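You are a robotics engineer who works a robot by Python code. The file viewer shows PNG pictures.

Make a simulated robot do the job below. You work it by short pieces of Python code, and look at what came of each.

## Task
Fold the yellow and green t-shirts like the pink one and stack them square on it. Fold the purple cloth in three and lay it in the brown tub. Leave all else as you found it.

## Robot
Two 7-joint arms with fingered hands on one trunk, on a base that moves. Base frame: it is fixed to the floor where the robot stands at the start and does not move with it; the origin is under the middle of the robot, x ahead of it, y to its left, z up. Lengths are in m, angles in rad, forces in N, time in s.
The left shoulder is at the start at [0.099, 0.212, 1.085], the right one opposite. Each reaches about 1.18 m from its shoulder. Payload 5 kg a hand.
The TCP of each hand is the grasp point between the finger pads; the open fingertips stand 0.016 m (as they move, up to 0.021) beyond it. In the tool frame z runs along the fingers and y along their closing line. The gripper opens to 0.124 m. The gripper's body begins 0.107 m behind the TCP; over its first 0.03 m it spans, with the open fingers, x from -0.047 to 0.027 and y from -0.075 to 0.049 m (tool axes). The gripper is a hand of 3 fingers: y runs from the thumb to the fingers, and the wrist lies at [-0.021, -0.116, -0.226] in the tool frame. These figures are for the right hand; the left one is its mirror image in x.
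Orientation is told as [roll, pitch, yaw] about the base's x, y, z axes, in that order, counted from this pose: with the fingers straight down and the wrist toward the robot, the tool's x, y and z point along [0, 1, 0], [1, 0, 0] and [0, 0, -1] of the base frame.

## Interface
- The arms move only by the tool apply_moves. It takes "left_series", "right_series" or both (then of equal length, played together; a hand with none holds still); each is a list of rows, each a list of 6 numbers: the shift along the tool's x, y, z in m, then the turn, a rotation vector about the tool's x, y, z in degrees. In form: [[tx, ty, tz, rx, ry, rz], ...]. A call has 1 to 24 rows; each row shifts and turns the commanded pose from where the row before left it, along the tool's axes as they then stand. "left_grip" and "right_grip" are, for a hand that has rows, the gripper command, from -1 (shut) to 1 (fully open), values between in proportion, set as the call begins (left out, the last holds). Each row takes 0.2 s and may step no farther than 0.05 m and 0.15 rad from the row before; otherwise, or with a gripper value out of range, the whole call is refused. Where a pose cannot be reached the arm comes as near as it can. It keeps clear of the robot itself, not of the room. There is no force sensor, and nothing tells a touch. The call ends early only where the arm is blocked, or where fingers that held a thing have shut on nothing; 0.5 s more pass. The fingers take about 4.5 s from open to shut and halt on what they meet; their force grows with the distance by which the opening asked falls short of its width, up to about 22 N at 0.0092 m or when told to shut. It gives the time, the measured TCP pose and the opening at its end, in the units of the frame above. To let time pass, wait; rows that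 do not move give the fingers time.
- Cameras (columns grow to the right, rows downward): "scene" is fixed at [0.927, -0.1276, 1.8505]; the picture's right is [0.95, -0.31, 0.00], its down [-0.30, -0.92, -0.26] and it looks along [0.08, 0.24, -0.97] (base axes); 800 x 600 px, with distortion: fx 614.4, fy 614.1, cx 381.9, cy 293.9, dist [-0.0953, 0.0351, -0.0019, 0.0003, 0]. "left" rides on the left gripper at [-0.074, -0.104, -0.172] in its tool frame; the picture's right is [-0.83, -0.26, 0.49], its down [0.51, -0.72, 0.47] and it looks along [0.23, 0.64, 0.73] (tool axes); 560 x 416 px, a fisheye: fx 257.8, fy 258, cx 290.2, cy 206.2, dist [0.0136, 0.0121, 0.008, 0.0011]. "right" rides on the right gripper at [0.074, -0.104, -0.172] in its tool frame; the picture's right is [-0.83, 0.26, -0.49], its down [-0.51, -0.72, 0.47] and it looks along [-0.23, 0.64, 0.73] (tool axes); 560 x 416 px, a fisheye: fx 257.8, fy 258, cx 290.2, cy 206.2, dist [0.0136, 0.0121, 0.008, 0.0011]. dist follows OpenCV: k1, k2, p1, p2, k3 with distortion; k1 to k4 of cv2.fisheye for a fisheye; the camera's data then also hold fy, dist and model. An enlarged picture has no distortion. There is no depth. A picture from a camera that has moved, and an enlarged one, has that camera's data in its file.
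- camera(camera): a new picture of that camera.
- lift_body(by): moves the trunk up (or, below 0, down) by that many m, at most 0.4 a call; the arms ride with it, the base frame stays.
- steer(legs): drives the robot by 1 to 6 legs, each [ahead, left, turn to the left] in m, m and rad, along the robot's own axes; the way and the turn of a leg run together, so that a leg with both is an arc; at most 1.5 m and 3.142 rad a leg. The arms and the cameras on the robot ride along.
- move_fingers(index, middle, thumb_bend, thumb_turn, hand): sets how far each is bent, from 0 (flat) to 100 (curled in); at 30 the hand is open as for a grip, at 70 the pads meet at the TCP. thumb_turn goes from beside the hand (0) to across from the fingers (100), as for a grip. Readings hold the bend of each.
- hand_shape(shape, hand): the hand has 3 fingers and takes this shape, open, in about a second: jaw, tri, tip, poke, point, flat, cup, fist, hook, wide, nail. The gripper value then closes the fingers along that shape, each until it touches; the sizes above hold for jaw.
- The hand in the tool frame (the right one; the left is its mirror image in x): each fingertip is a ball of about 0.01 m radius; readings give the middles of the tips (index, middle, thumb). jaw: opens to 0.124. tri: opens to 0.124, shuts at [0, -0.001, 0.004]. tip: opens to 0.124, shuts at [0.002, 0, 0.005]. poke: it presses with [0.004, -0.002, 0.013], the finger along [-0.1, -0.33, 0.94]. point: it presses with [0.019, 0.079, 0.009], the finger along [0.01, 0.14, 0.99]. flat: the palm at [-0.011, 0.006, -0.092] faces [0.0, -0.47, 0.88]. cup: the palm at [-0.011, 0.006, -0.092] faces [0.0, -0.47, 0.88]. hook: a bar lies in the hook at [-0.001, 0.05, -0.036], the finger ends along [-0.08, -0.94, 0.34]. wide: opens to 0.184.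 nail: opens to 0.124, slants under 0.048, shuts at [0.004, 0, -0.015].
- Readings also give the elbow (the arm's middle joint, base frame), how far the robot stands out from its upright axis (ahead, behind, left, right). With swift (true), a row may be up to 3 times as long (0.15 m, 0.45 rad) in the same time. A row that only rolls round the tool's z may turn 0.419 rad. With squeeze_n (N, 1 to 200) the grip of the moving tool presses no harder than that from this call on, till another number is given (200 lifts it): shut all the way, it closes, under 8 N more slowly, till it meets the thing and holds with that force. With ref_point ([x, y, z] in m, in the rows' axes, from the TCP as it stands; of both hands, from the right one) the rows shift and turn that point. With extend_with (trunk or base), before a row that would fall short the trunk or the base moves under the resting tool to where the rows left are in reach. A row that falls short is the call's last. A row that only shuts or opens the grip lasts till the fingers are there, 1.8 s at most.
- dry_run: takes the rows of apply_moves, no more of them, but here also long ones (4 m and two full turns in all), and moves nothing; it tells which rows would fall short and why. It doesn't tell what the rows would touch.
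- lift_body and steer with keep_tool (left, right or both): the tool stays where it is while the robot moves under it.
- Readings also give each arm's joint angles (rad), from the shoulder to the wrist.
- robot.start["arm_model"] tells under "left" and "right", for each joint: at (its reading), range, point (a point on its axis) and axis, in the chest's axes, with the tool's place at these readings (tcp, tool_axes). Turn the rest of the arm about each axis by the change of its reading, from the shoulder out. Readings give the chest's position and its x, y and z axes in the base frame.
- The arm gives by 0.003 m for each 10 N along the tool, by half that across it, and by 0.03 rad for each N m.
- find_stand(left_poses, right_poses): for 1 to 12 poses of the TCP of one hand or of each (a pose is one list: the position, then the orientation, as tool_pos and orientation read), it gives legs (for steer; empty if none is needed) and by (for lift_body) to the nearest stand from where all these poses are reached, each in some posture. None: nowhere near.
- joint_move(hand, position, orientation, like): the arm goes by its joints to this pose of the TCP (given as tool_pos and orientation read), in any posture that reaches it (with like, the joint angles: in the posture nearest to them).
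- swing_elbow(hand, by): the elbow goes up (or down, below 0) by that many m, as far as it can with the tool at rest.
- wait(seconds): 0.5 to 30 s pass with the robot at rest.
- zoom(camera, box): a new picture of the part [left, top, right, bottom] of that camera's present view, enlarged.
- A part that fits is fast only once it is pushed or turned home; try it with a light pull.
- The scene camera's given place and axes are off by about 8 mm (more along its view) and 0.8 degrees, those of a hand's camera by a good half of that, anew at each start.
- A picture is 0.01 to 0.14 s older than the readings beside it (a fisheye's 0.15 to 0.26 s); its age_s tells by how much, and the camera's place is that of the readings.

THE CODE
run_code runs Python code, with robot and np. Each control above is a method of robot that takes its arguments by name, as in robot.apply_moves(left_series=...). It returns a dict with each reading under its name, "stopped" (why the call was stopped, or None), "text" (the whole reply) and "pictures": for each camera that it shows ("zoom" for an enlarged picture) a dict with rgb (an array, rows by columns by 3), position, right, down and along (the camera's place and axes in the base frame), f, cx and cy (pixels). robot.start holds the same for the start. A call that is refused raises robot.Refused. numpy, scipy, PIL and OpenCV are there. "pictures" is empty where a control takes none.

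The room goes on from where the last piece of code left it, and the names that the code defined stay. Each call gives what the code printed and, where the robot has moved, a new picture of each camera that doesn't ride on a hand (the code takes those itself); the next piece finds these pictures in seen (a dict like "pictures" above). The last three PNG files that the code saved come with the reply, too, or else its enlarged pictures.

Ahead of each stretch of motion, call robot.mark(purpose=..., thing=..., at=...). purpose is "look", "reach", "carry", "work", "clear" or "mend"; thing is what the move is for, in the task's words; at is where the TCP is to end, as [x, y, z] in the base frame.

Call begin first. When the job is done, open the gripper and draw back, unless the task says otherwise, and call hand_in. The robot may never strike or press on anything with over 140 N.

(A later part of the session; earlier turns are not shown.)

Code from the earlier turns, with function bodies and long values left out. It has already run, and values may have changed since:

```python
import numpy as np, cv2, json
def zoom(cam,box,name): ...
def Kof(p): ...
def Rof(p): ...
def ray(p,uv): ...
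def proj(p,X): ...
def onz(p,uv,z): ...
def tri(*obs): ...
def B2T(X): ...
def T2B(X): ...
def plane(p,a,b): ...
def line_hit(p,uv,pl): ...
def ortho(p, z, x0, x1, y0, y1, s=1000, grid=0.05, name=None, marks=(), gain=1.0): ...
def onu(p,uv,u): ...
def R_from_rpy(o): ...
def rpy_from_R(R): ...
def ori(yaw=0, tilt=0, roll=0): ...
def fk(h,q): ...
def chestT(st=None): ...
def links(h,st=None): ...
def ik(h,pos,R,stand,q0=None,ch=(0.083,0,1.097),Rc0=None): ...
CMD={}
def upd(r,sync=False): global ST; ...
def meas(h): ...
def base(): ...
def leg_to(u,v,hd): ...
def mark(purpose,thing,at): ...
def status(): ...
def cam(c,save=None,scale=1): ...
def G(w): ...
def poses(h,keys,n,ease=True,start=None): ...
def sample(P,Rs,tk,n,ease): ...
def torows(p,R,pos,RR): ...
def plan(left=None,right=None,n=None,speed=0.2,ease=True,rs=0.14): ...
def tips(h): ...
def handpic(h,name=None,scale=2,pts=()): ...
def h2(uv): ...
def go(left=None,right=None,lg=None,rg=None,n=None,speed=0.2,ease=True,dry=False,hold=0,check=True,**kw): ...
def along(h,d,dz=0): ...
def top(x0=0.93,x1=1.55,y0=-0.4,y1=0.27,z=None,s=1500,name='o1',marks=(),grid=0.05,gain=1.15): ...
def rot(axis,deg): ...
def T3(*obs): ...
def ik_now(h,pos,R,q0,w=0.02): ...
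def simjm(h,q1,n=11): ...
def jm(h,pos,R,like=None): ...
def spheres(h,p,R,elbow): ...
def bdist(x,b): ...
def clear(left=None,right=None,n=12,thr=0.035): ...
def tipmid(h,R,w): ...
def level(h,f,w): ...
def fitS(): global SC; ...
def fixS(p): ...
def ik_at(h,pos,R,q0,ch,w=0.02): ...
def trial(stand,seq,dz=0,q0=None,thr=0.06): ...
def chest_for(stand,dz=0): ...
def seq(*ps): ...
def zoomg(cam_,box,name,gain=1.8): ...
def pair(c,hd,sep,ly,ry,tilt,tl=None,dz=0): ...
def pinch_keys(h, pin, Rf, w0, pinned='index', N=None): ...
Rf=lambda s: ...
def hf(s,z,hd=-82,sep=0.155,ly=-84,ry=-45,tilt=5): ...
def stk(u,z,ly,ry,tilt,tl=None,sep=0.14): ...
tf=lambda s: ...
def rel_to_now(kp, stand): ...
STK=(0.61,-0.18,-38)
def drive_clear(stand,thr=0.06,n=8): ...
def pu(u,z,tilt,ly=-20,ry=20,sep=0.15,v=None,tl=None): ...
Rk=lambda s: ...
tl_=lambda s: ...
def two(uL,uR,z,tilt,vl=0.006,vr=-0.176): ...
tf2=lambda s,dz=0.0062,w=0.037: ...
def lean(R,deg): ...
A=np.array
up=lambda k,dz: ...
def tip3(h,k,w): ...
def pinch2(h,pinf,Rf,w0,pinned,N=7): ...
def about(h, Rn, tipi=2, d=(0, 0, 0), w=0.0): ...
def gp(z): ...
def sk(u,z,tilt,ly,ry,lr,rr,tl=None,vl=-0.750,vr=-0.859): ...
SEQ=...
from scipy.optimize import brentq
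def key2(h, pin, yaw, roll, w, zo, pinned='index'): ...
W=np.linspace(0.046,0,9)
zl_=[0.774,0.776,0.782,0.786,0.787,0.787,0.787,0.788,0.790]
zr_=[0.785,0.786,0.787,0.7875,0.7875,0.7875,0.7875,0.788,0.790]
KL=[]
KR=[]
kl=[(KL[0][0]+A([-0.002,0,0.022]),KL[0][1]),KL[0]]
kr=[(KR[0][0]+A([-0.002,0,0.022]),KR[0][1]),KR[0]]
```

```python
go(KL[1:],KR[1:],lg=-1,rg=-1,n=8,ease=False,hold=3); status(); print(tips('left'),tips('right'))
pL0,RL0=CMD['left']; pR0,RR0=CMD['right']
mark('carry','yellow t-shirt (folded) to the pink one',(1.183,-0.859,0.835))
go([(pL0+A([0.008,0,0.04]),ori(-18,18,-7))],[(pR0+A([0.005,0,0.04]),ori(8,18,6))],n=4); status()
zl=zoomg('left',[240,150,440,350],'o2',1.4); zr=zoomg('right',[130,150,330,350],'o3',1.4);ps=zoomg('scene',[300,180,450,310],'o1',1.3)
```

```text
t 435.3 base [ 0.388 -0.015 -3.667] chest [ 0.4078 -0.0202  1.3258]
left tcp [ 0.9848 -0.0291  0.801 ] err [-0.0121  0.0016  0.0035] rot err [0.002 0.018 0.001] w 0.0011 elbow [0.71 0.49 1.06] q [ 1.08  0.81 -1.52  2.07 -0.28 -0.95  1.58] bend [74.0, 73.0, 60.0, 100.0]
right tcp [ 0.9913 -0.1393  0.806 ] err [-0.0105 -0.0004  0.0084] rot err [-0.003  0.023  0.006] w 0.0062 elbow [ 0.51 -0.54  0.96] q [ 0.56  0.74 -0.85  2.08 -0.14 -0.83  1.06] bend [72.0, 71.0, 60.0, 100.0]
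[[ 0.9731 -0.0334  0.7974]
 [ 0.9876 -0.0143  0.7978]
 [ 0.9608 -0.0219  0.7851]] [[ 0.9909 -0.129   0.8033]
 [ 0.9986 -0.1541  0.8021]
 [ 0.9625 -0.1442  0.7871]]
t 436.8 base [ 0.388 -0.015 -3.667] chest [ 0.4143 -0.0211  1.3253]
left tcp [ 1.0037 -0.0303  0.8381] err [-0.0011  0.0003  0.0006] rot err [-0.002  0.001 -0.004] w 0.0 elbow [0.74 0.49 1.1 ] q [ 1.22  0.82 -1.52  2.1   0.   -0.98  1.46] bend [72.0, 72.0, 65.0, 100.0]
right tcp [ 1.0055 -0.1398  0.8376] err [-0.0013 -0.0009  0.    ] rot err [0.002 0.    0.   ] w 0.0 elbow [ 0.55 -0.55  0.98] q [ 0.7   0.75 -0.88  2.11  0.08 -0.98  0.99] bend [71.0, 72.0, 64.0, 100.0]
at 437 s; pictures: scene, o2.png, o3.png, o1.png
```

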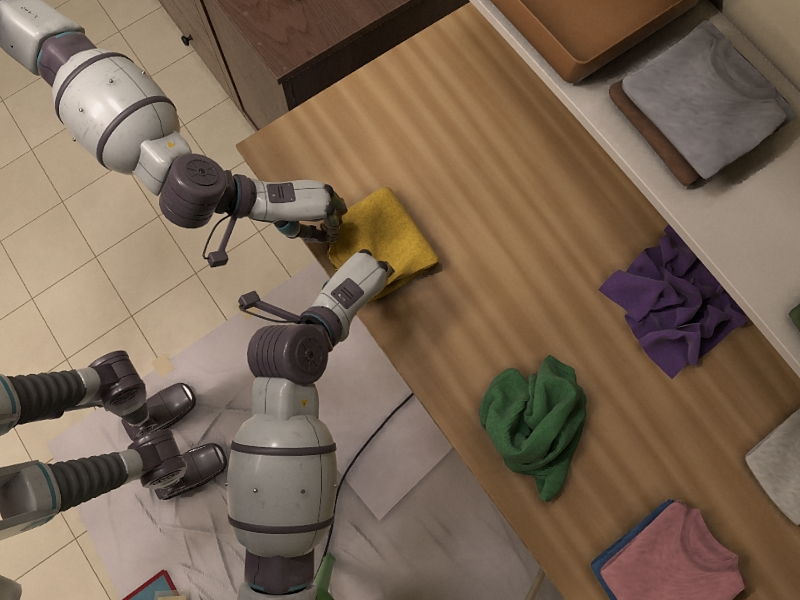

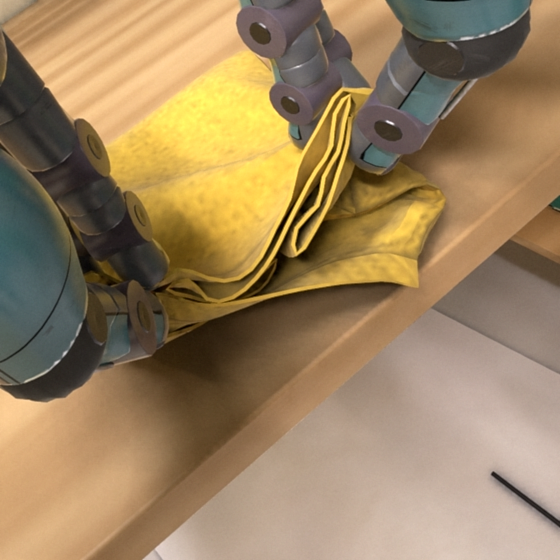

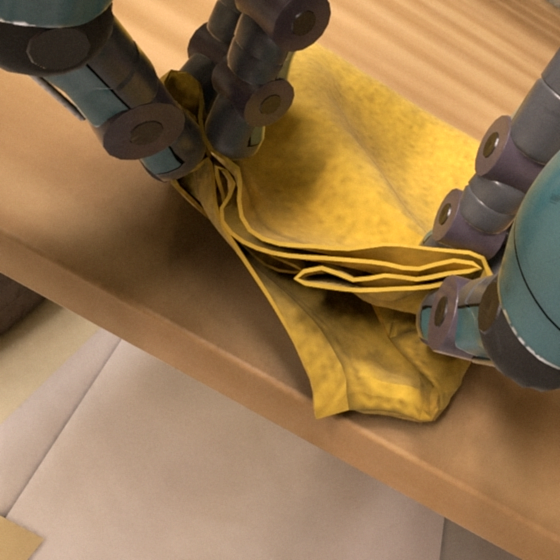

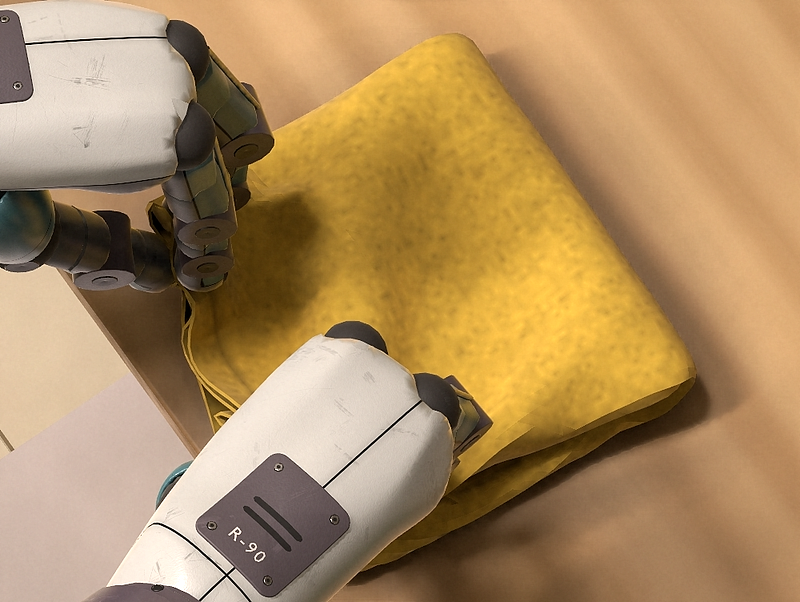

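```python
pl=cam('left'); pr=cam('right')
ZL=robot.zoom(camera='left',box=[240,150,440,350])['pictures']['zoom']; ZR=robot.zoom(camera='right',box=[130,150,330,350])['pictures']['zoom']
for nm,a,b in [('Rtip',(417,287),(316,416)),('Rcorner',(444,203),(434,421))]:
    print(nm,'tri',T3((ZL,a),(ZR,b))[0].round(3),'L',B2T(onz(ZL,a,0.781)).round(3),'R',B2T(onz(ZR,b,0.781)).round(3))
ortho(ZR,0.779,0.93,1.05,-0.21,-0.05,s=5000,name='o2',grid=0.01,gain=1.5);ortho(ZL,0.779,0.93,1.05,-0.21,-0.05,s=5000,name='o1',grid=0.01,gain=1.2)
```

```text
Rtip tri [ 0.974 -0.121  0.762] L [[ 0.963 -0.113  0.781]] R [[ 0.962 -0.12   0.781]]
Rcorner tri [ 1.006 -0.169  0.75 ] L [[ 0.983 -0.15   0.781]] R [[ 0.984 -0.161  0.781]]
at 437 s; pictures: o2.png, o1.png
```

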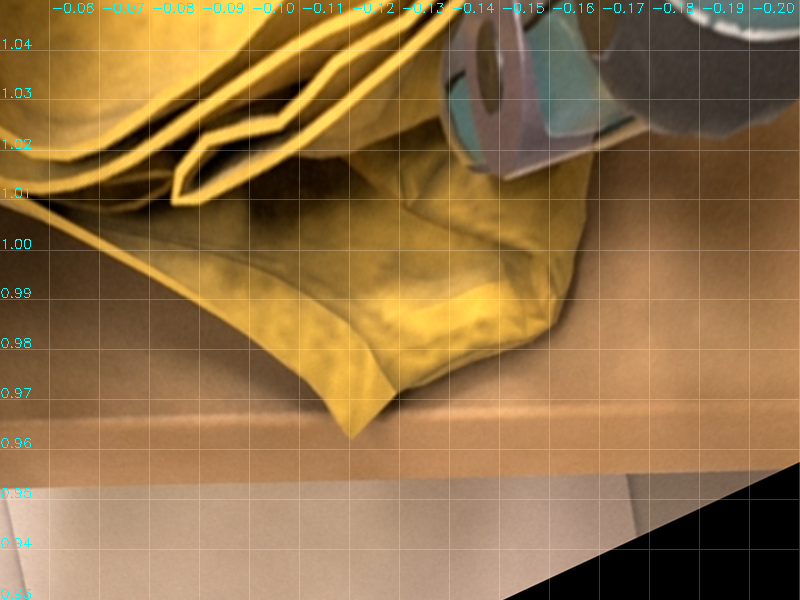

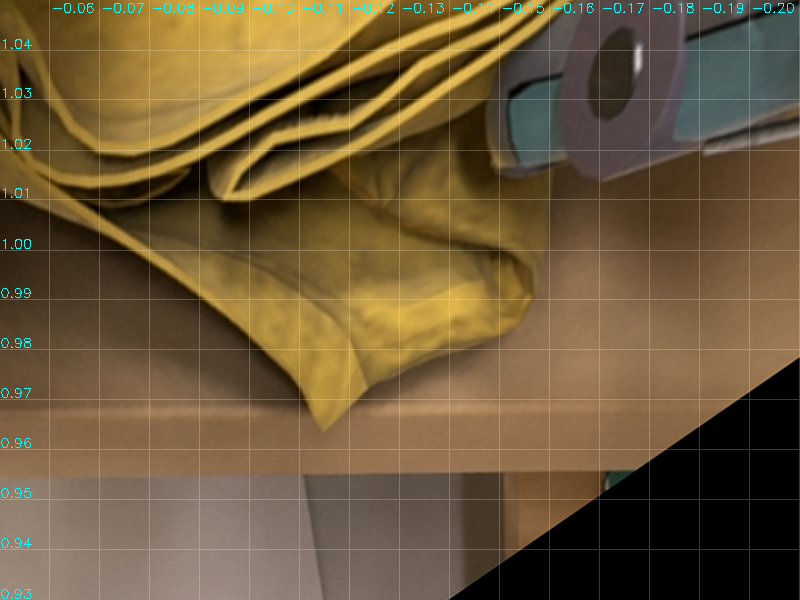

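```python
mark('mend','yellow t-shirt: right shoulder missed by the clamp',(1.0,-0.155,0.80))
k1,_=key2('right',(1.006,-0.130,0.813),10,6,0.0,0.805)
go([(A([0.990,-0.030,0.812]),ori(-18,20,-7))],[k1],n=4)
k2,_=key2('right',(1.002,-0.130,0.817),20,6,0.025,0.803); k3,_=key2('right',(1.008,-0.131,0.819),32,5,0.041,0.803)
W=np.linspace(0.041,0,9); KR=[]
for i,w in enumerate(W):
    k,t=key2('right',(1.020,-0.133,0.8005-0.002*i/8),35,4,w,0.7885 if i<7 else 0.790); KR.append(k)
    if i in(0,4,8): print(round(t),tip3('right',k,w).tolist())
clear(None,[k2,k3,KR[0],KR[-1]],n=10)
go(None,[k2,k3],rg=G(0.043),n=7,ease=False,hold=1); status()
zl=zoomg('left',[240,150,440,350],'o2',1.4); pr=handpic('right');ps=zoomg('scene',[300,180,450,310],'o1',1.3)
```

```text
12 [[1.02, -0.133, 0.8005], [1.0346, -0.1532, 0.7986], [0.9762, -0.1747, 0.7885]]
17 [[1.02, -0.133, 0.7995], [1.0348, -0.1531, 0.7976], [0.9933, -0.1628, 0.7885]]
27 [[1.02, -0.133, 0.7985], [1.035, -0.1529, 0.7968], [1.0104, -0.1508, 0.79]]
left end q [ 1.15  0.81 -1.53  2.1  -0.13 -0.97  1.52] elbow [0.73 0.49 1.08]
right end q [ 0.8   0.89 -1.04  1.91  0.4  -0.33  0.56] elbow [ 0.56 -0.6   1.04]
clear N 10 {}
t 440.5 base [ 0.388 -0.015 -3.667] chest [ 0.4134 -0.0211  1.3252]
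left tcp [ 0.9888 -0.0297  0.8135] err [-0.0012  0.0003  0.0015] rot err [ 0.     0.    -0.001] w 0.0 elbow [0.73 0.49 1.08] q [ 1.15  0.82 -1.53  2.1  -0.13 -0.98  1.52] bend [72.0, 72.0, 65.0, 100.0]
right tcp [ 0.9863 -0.1564  0.8156] err [-0.0009 -0.0013  0.0009] rot err [-0.    -0.002  0.004] w 0.042 elbow [ 0.58 -0.61  1.08] q [ 0.93  0.95 -1.14  2.02  0.52 -0.58  0.63] bend [56.0, 56.0, 57.0, 100.0]
at 440 s; pictures: scene, o2.png, right.png, o1.png
```

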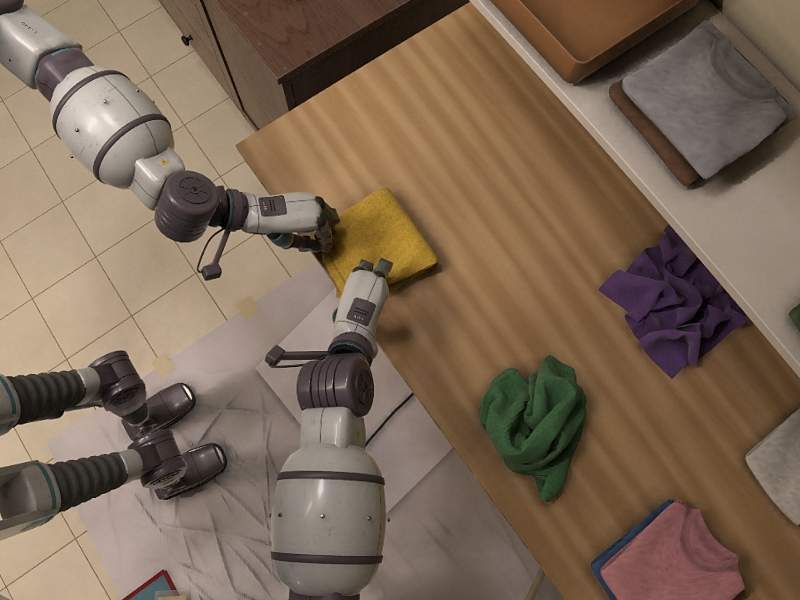

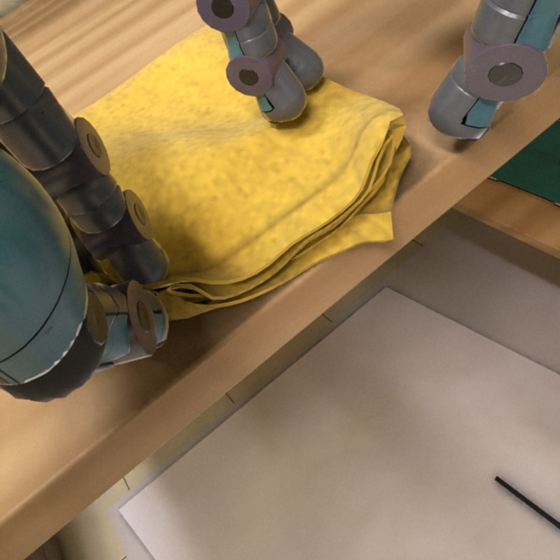

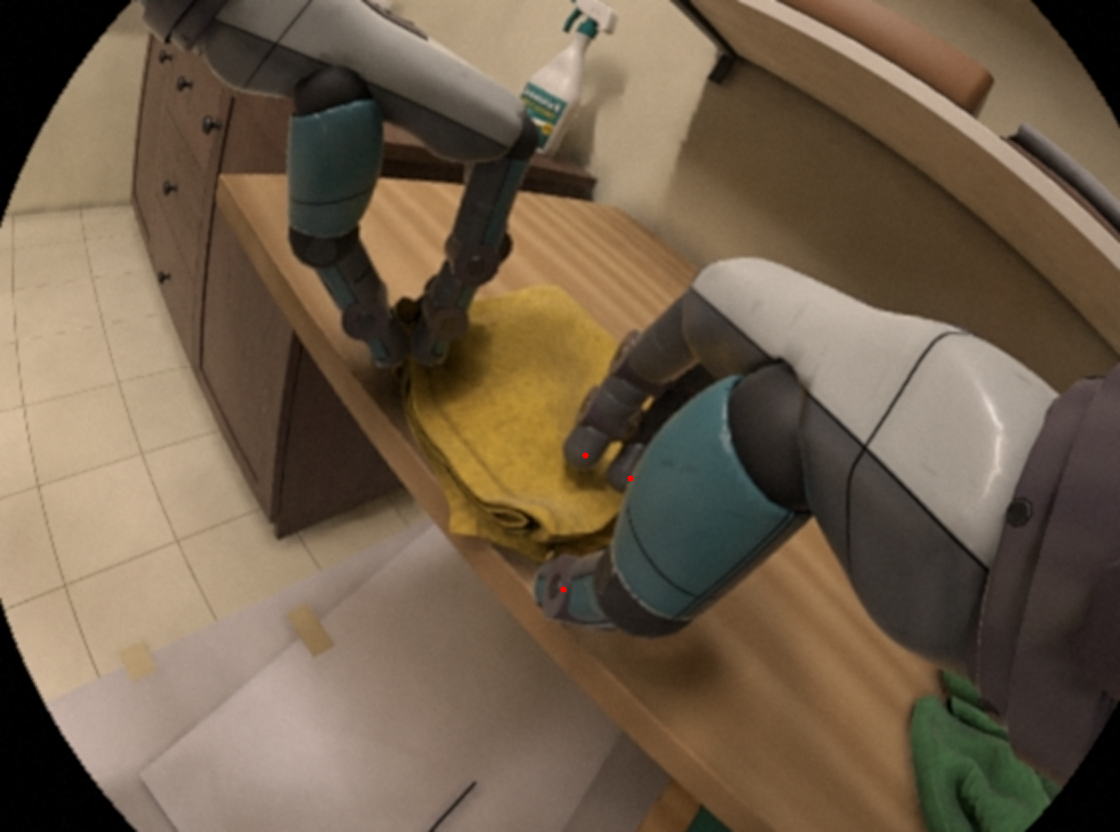

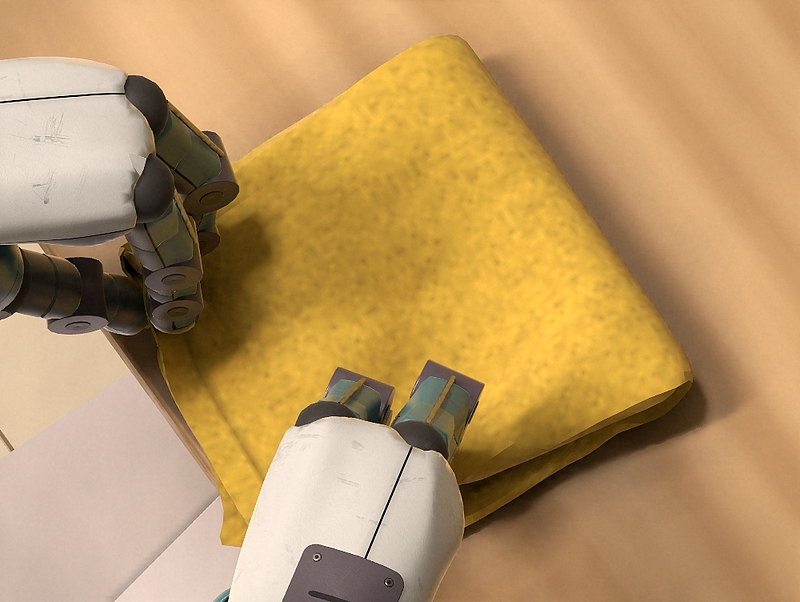

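```python
ortho(pr,0.781,0.93,1.05,-0.21,-0.05,s=5000,name='o1',grid=0.01,gain=1.5)
W=np.linspace(0.041,0,9); KR=[]
for i,w in enumerate(W):
    k,t=key2('right',(1.017,-0.133,0.8005-0.002*i/8),40,4,w,0.788 if i<7 else 0.790); KR.append(k)
    if i in(0,4,8): print(round(t),tip3('right',k,w).tolist())
go(None,[(KR[0][0]+A([0,-0.002,0.01]),KR[0][1]),KR[0]],n=4); status(); print(tips('right'))
zl=zoomg('left',[300,150,440,290],'o2',1.4); zr=zoomg('right',[200,190,340,330],'o3',1.4)
```

```text
12 [[1.017, -0.133, 0.8005], [1.0333, -0.1518, 0.7986], [0.9771, -0.1783, 0.788]]
17 [[1.017, -0.133, 0.7995], [1.0335, -0.1517, 0.7976], [0.9931, -0.1649, 0.788]]
27 [[1.017, -0.133, 0.7985], [1.0337, -0.1515, 0.7968], [1.0089, -0.1516, 0.79]]
t 441.8 base [ 0.388 -0.015 -3.667] chest [ 0.4127 -0.0211  1.3252]
left tcp [ 0.9884 -0.0299  0.8135] err [-0.0016  0.0001  0.0015] rot err [ 0.     0.    -0.001] w 0.0 elbow [0.73 0.49 1.08] q [ 1.15  0.81 -1.53  2.1  -0.13 -0.98  1.52] bend [72.0, 72.0, 65.0, 100.0]
right tcp [ 0.9979 -0.1612  0.8016] err [-0.0016 -0.0013  0.0036] rot err [-0.002  0.     0.002] w 0.042 elbow [ 0.61 -0.61  1.1 ] q [ 1.09  0.94 -1.29  1.93  0.78 -0.52  0.37] bend [56.0, 56.0, 57.0, 100.0]
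[[ 1.0159 -0.1341  0.8031]
 [ 1.0326 -0.1519  0.8026]
 [ 0.9742 -0.181   0.7917]]
at 442 s; pictures: scene, o1.png, o2.png, o3.png
```

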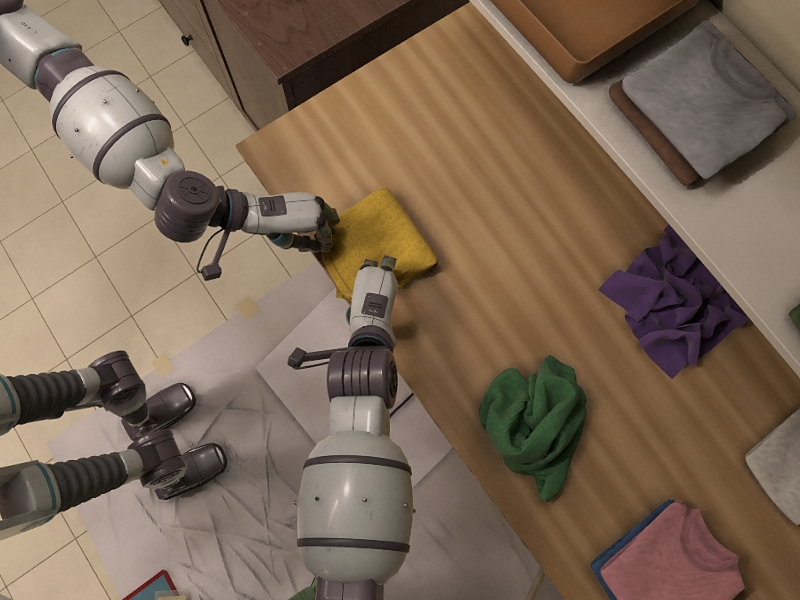

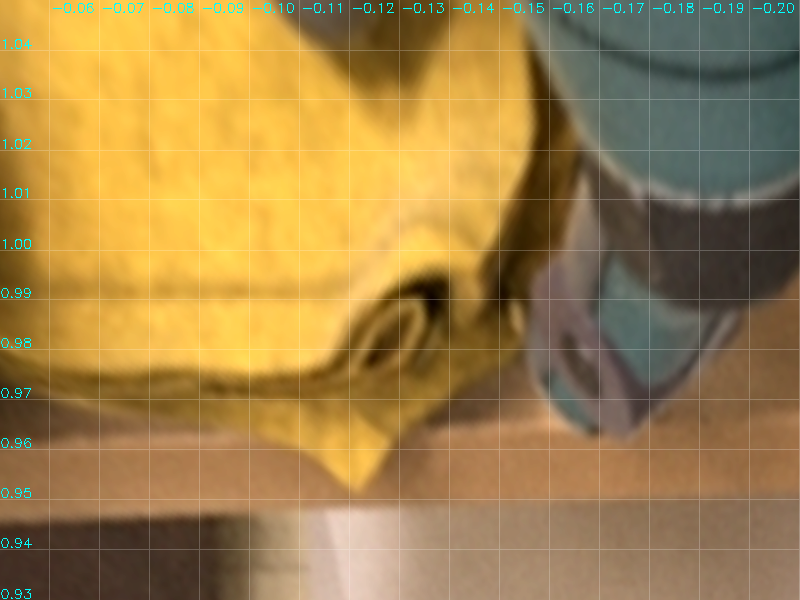

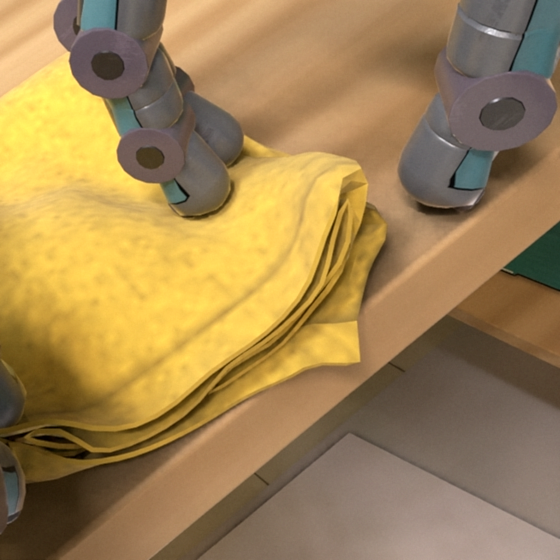

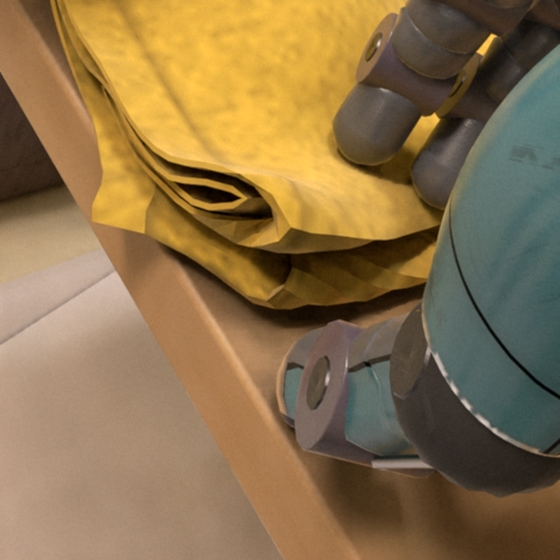

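```python
KR=[]
for i,w in enumerate(W):
    s=i/8
    k,t=key2('right',(1.016-0.004*s,-0.133+0.003*s,0.7995-0.001*s),40-6*s,4,w,0.789 if i<7 else 0.7905); KR.append(k)
go(None,KR[1:],rg=-1,n=8,ease=False,hold=3); status(); print(tips('right'))
pL0,RL0=CMD['left']; pR0,RR0=CMD['right']
mark('carry','yellow t-shirt (folded) to the pink one',(1.183,-0.859,0.835))
go([(A([0.996,-0.030,0.846]),ori(-18,18,-7))],[(pR0+A([0.006,0,0.042]),ori(28,18,4))],n=4); status()
zl=zoomg('left',[240,150,440,350],'o2',1.4); zr=zoomg('right',[130,150,330,350],'o3',1.4);ps=zoomg('scene',[300,180,450,310],'o1',1.3)
```

```text
t 444.3 base [ 0.388 -0.015 -3.667] chest [ 0.413  -0.0207  1.3251]
left tcp [ 0.9886 -0.0294  0.8136] err [-0.0014  0.0006  0.0016] rot err [-0.002  0.001 -0.001] w 0.0 elbow [0.73 0.49 1.08] q [ 1.15  0.82 -1.53  2.1  -0.13 -0.98  1.52] bend [72.0, 72.0, 65.0, 100.0]
right tcp [ 1.0074 -0.1438  0.8013] err [-0.0009 -0.      0.0033] rot err [ 0.001 -0.001  0.003] w 0.0 elbow [ 0.56 -0.6   1.04] q [ 0.8   0.89 -1.04  1.95  0.38 -0.39  0.61] bend [67.0, 71.0, 70.0, 100.0]
[[ 1.0114 -0.1367  0.7996]
 [ 1.0199 -0.1546  0.7975]
 [ 1.0006 -0.1519  0.7925]]
t 445.9 base [ 0.388 -0.015 -3.667] chest [ 0.4135 -0.0211  1.3256]
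left tcp [ 0.9949 -0.0295  0.8469] err [-0.0011  0.0005  0.0009] rot err [-0.001 -0.004  0.001] w 0.0 elbow [0.74 0.5  1.1 ] q [ 1.21  0.82 -1.52  2.14 -0.   -1.01  1.46] bend [72.0, 72.0, 65.0, 100.0]
right tcp [ 1.0132 -0.1447  0.8413] err [-0.0011 -0.0009  0.0013] rot err [0.    0.    0.003] w 0.0 elbow [ 0.58 -0.6   1.05] q [ 0.88  0.88 -1.04  2.04  0.43 -0.67  0.68] bend [67.0, 73.0, 70.0, 100.0]
at 446 s; pictures: scene, o2.png, o3.png, o1.png
```

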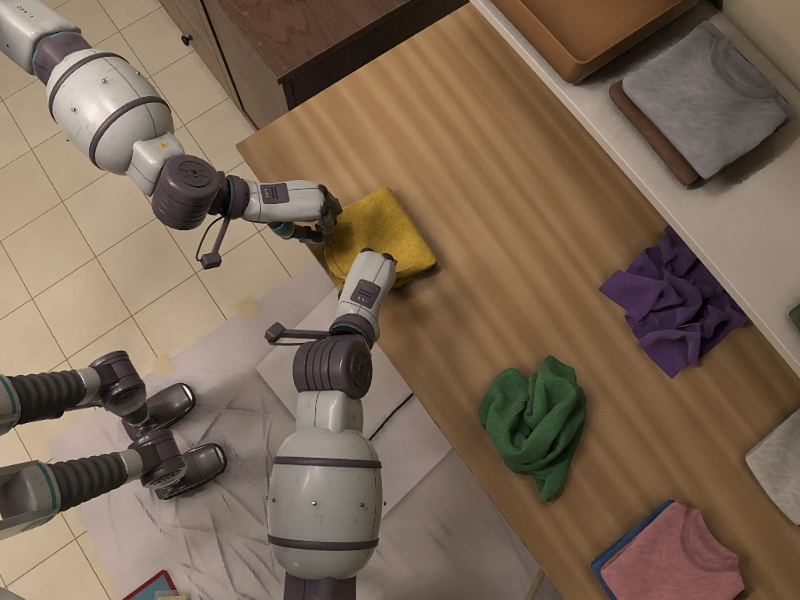

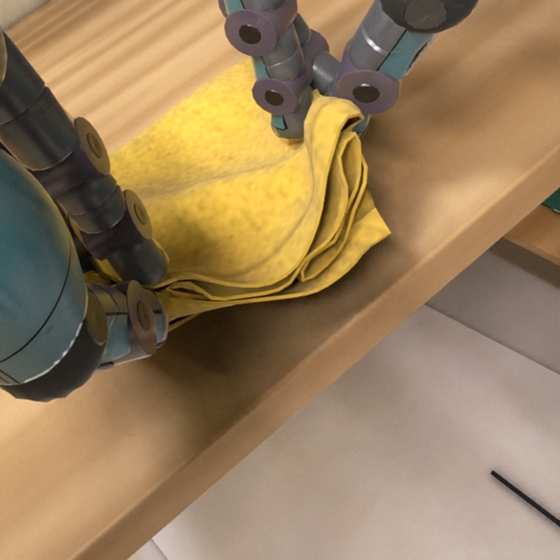

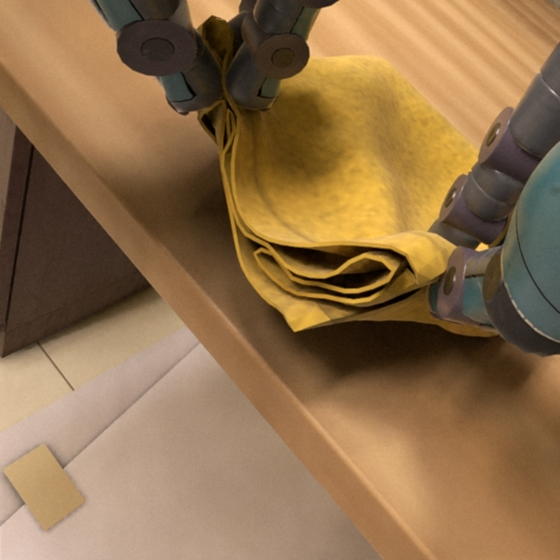

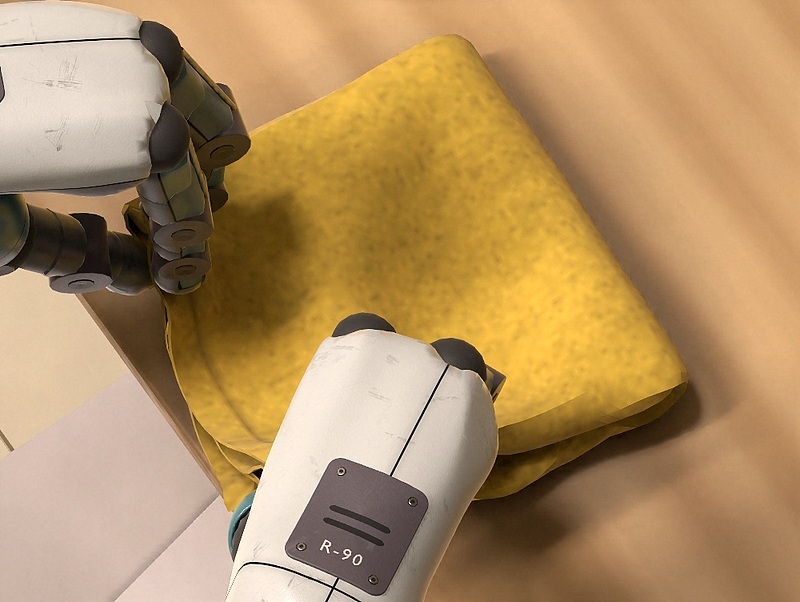

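```python
def sk(u,z,tilt,ly,ry,lr,rr,du=0,dz=0,tl=None,vl=-0.7515,vr=-0.8635):
    return (A([u+du,vl,z+dz]),ori(ly,tilt if tl is None else tl,lr)),(A([u,vr,z]),ori(ry,tilt,rr))
SEQ=[sk(1.03,1.03,8,-26,0,-14,4,0,0.02),sk(1.04,0.955,6,-26,2,-14,4,0.003,0.02),sk(1.08,0.915,0,-24,8,-15,4,0.010,0.016),sk(1.125,0.875,-8,-22,14,-16,5,0.016,0.008),sk(1.157,0.847,-16,-20,19,-18,6,0.02,0.002),sk(1.173,0.835,-22,-18,22,-20,7,0.022,0)]
q=trial(STK,SEQ)
print([ (j['range']) for j in robot.start['arm_model']['right']['joints']] if 'joints' in robot.start['arm_model']['right'] else robot.start['arm_model']['right'].keys())
PRE=rel_to_now(SEQ[0],STK); print(PRE[0][0],PRE[1][0])
kl=[(A([1.03,-0.030,0.915]),ori(-20,14,-9)),(A([1.085,-0.04,0.99]),ori(-22,10,-12)),(A([1.11,-0.12,1.04]),ori(-10,8,-14)),PRE[0]]
kr=[(A([1.042,-0.144,0.902]),ori(20,14,4)),(A([1.09,-0.154,0.972]),ori(10,10,4)),(A([1.137,-0.23,1.02]),ori(18,8,4)),PRE[1]]
clear(kl,kr,n=16,thr=0.05); go(kl,kr,n=16,dry=True)
```

```text
stand (0.61, -0.18, -38) 0
0  | l e0.000 q2 0.22 q4 1.88 q6 -1.71 elb [ 1.16 -0.26  1.12] {} | r e0.001 q2 0.98 q4 1.74 q6 -1.02 elb [ 0.46 -0.82  1.15] {} (0.04, 'cam', 'cam')
1  | l e0.000 q2 0.24 q4 1.82 q6 -1.60 elb [ 1.15 -0.24  1.09] {} | r e0.000 q2 0.93 q4 1.66 q6 -0.97 elb [ 0.47 -0.81  1.12] {'pole': (0.058, 'fore1')} (0.042, 'cam', 'cam')
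2  | l e0.000 q2 0.28 q4 1.71 q6 -1.49 elb [ 1.15 -0.22  1.08] {} | r e0.000 q2 0.79 q4 1.47 q6 -1.08 elb [ 0.54 -0.81  1.11] {'pole': (0.051, 'fore2')} (0.044, 'cam', 'cam')
3  | l e0.000 q2 0.30 q4 1.54 q6 -1.37 elb [ 1.15 -0.21  1.07] {} | r e0.000 q2 0.62 q4 1.22 q6 -1.20 elb [ 0.63 -0.79  1.11] {} (0.042, 'cam', 'cam')
4  | l e0.000 q2 0.29 q4 1.39 q6 -1.30 elb [ 1.15 -0.21  1.07] {} | r e0.000 q2 0.46 q4 0.95 q6 -1.29 elb [ 0.71 -0.77  1.12] {} (0.04, 'cam', 'cam')
5  | l e0.000 q2 0.27 q4 1.29 q6 -1.27 elb [ 1.14 -0.21  1.06] {} | r e0.000 q2 0.34 q4 0.75 q6 -1.35 elb [ 0.77 -0.74  1.14] {} (0.039, 'cam', 'cam')
dict_keys(['at', 'range', 'point', 'axis', 'slides', 'tcp', 'tool_axes'])
[ 1.0572 -0.2501  1.05  ] [ 1.1204 -0.3426  1.03  ]
left end q [ 1.62  0.25 -1.44  1.88  0.51 -1.64  1.78] elbow [0.91 0.24 1.19]
right end q [ 1.21  1.   -0.82  1.74  1.39 -0.99 -0.1 ] elbow [ 0.62 -0.64  1.16]
clear N 16 {('LR', 'cam', 'cam'): (0.04, 13)}
N 16 ['every row is in reach']
at 446 s; pictures: scene
```

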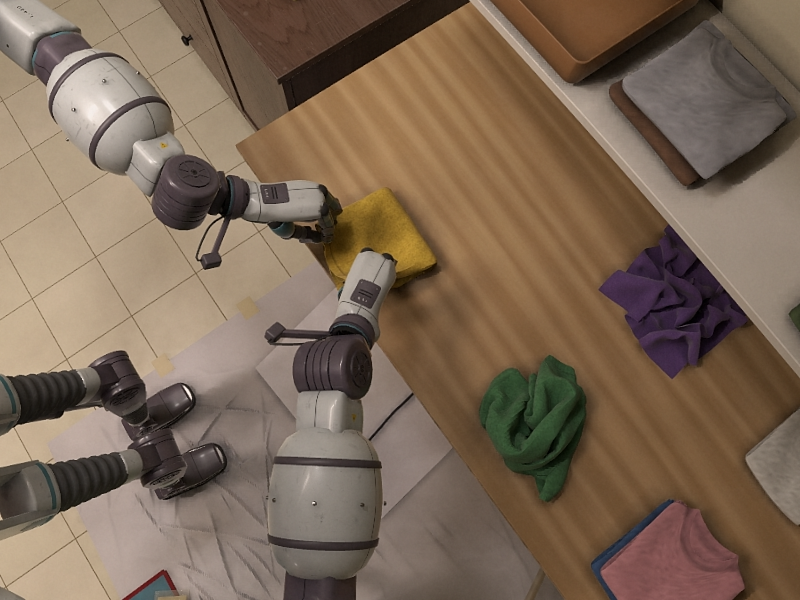

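```python
go(kl,kr,n=18); status()
pl=handpic('left'); pr=handpic('right'); ps=zoomg('scene',[380,200,560,380],'o1',1.3)
print(robot.start['arm_model']['left']['range'])
drive_clear(STK,0.06)
```

```text
t 450.2 base [ 0.388 -0.015 -3.667] chest [ 0.4131 -0.0215  1.3257]
left tcp [ 1.0552 -0.2504  1.0514] err [-0.002  -0.0003  0.0014] rot err [ 0.004 -0.003  0.001] w 0.0 elbow [0.91 0.24 1.2 ] q [ 1.62  0.25 -1.44  1.88  0.51 -1.64  1.78] bend [71.0, 72.0, 65.0, 100.0]
right tcp [ 1.1199 -0.3441  1.0309] err [-0.0005 -0.0015  0.0009] rot err [ 0.002 -0.005  0.004] w 0.0 elbow [ 0.62 -0.64  1.16] q [ 1.22  1.01 -0.84  1.74  1.4  -0.98 -0.11] bend [67.0, 73.0, 70.0, 100.0]
[[-1.15192, 2.96706], [-0.40143, 2.56563], [-2.56563, 2.56563], [0.03491, 2.51327], [-2.86234, 2.86234], [-2.00713, 2.00713], [-3.00197, 3.00197]]
drive [ 0.27  -0.076 -0.599] {}
at 451 s; pictures: scene, left.png, right.png, o1.png
```

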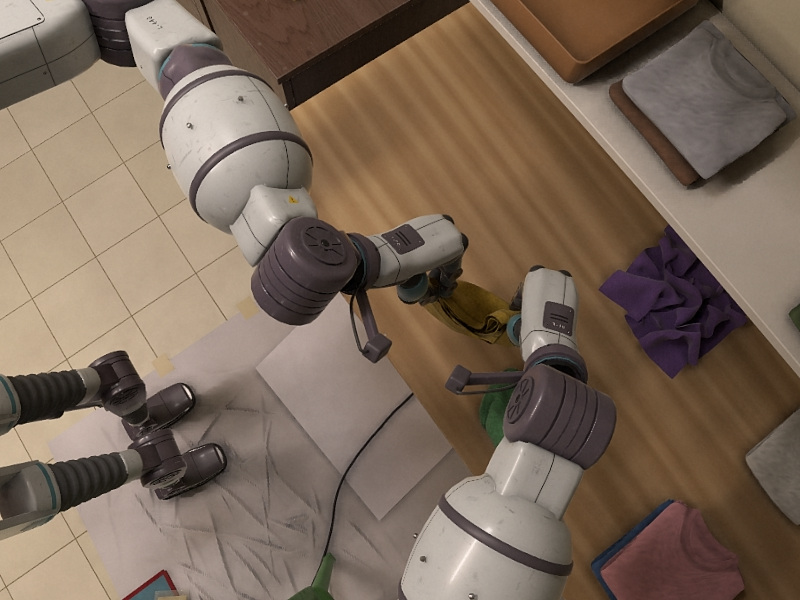

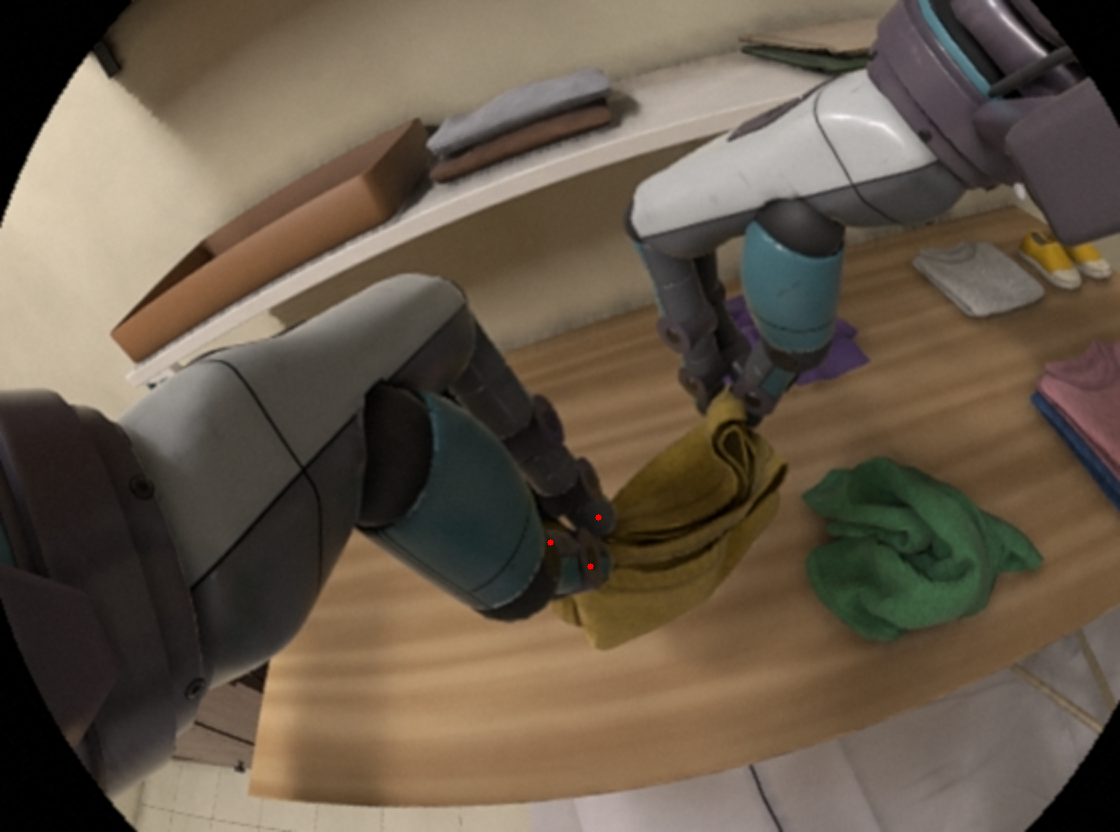

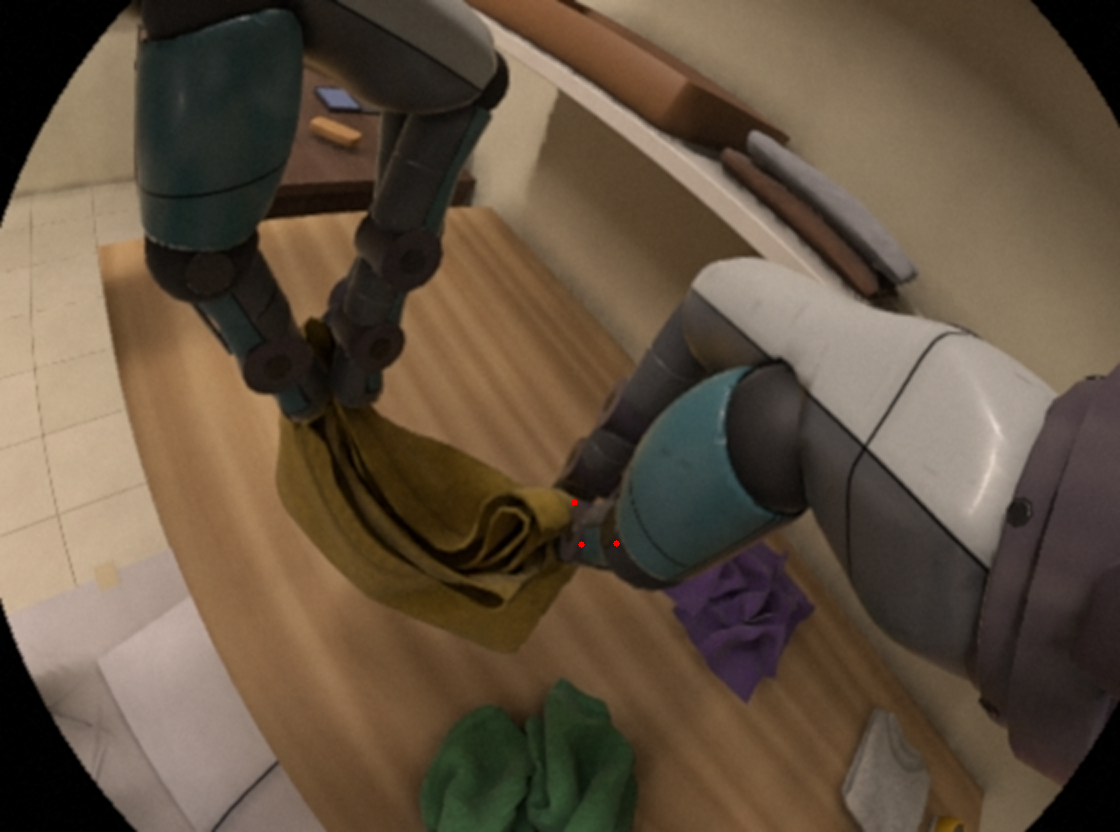

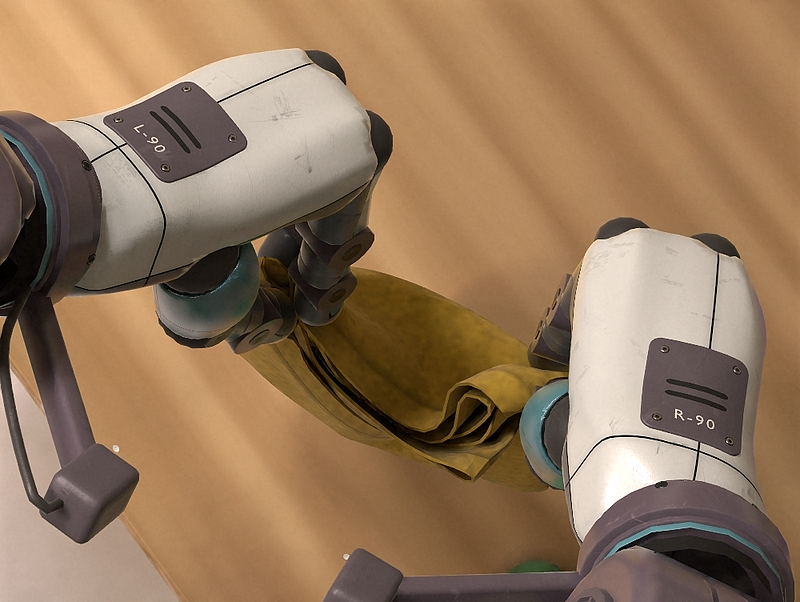

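```python
upd(robot.steer(legs=[leg_to(*STK)]),True); status()
pl=handpic('left'); pr=handpic('right')
ortho(pl,0.81,0.98,1.3,-0.95,-0.62,s=2200,name='o1',grid=0.02,gain=1.2)
```

```text
t 454.9 base [  0.61   -0.182 -39.362] chest [ 0.6278 -0.2004  1.3258]
left tcp [ 1.0171 -0.7603  1.0513] err [0. 0. 0.] rot err [0. 0. 0.] w 0.0 elbow [ 1.18 -0.27  1.2 ] q [ 1.62  0.25 -1.44  1.88  0.52 -1.64  1.78] bend [71.0, 72.0, 65.0, 100.0]
right tcp [ 1.0149 -0.874   1.0313] err [0. 0. 0.] rot err [0. 0. 0.] w 0.0 elbow [ 0.44 -0.83  1.17] q [ 1.22  1.01 -0.84  1.74  1.4  -0.98 -0.11] bend [67.0, 73.0, 70.0, 100.0]
at 456 s; pictures: scene, left.png, right.png, o1.png
```

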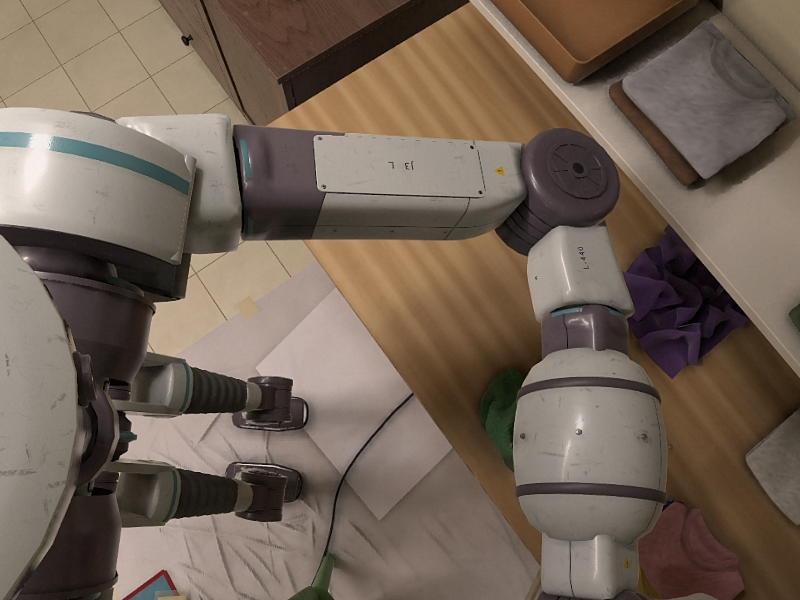

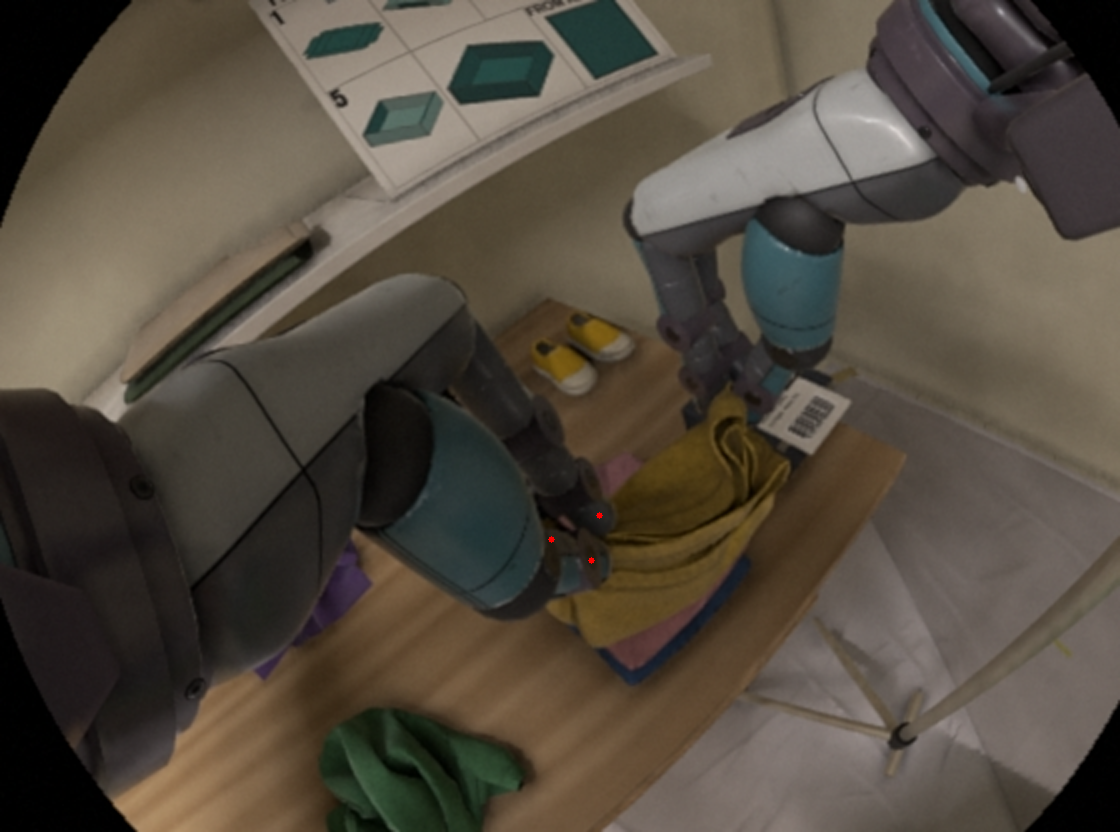

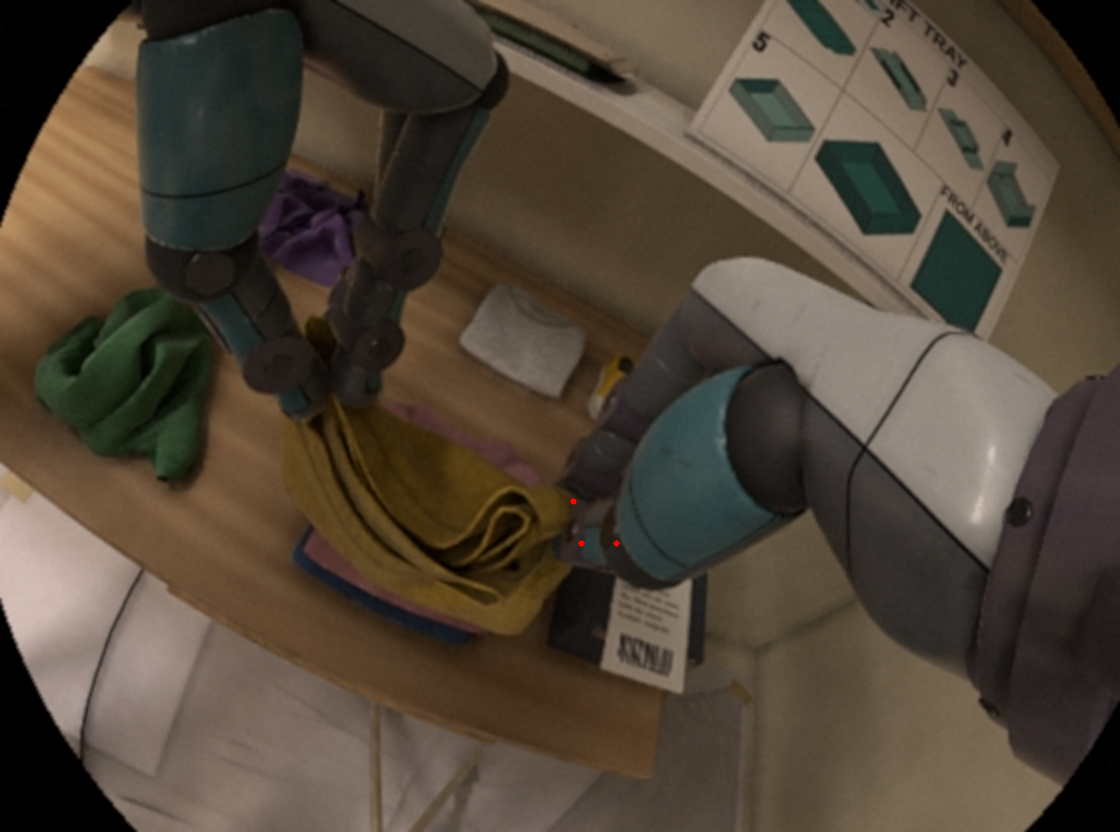

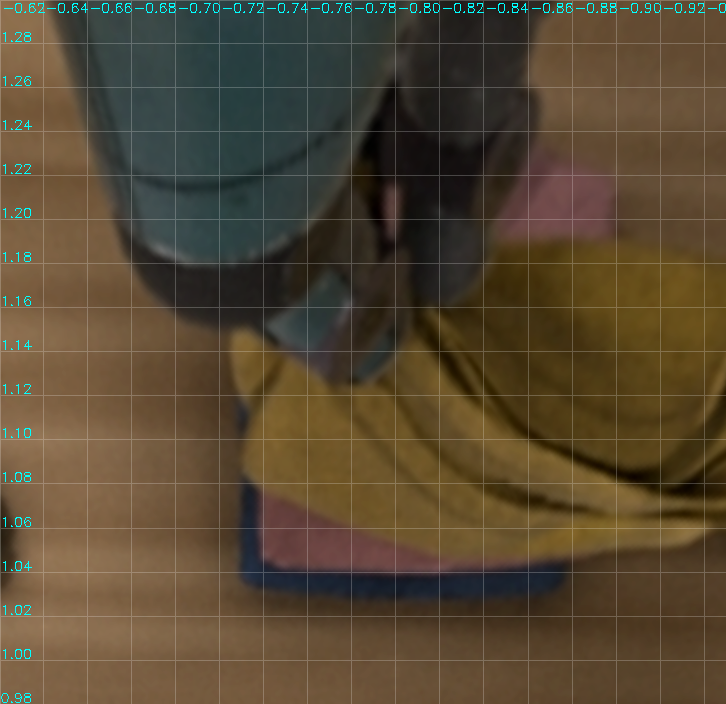

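```python
ortho(pr,0.805,0.98,1.3,-0.95,-0.62,s=2200,name='o1',grid=0.02,gain=1.5)
print('left-bottom',T3((pl,h2((597,645))),(pr,h2((288,485)))))
print('right-bottom',T3((pl,h2((772,510))),(pr,h2((517,632)))))
for z in (0.87,0.88,0.89): print(z,B2T(onz(pl,h2((597,645)),z)).round(3),B2T(onz(pr,h2((517,632)),z)).round(3))
zl=zoomg('left',[250,180,430,360],'o2',1.6); zr=zoomg('right',[120,170,310,350],'o3',1.8)
```

```text
left-bottom (array([ 1.0337, -0.7324,  0.9071]), [0.0036, 0.0036])
right-bottom (array([ 1.0388, -0.9142,  0.8381]), [0.0004, 0.0004])
0.87 [[ 1.055 -0.733  0.87 ]] [[ 1.025 -0.905  0.87 ]]
0.88 [[ 1.051 -0.733  0.88 ]] [[ 1.02  -0.902  0.88 ]]
0.89 [[ 1.046 -0.733  0.89 ]] [[ 1.016 -0.899  0.89 ]]
at 456 s; pictures: o1.png, o2.png, o3.png
```

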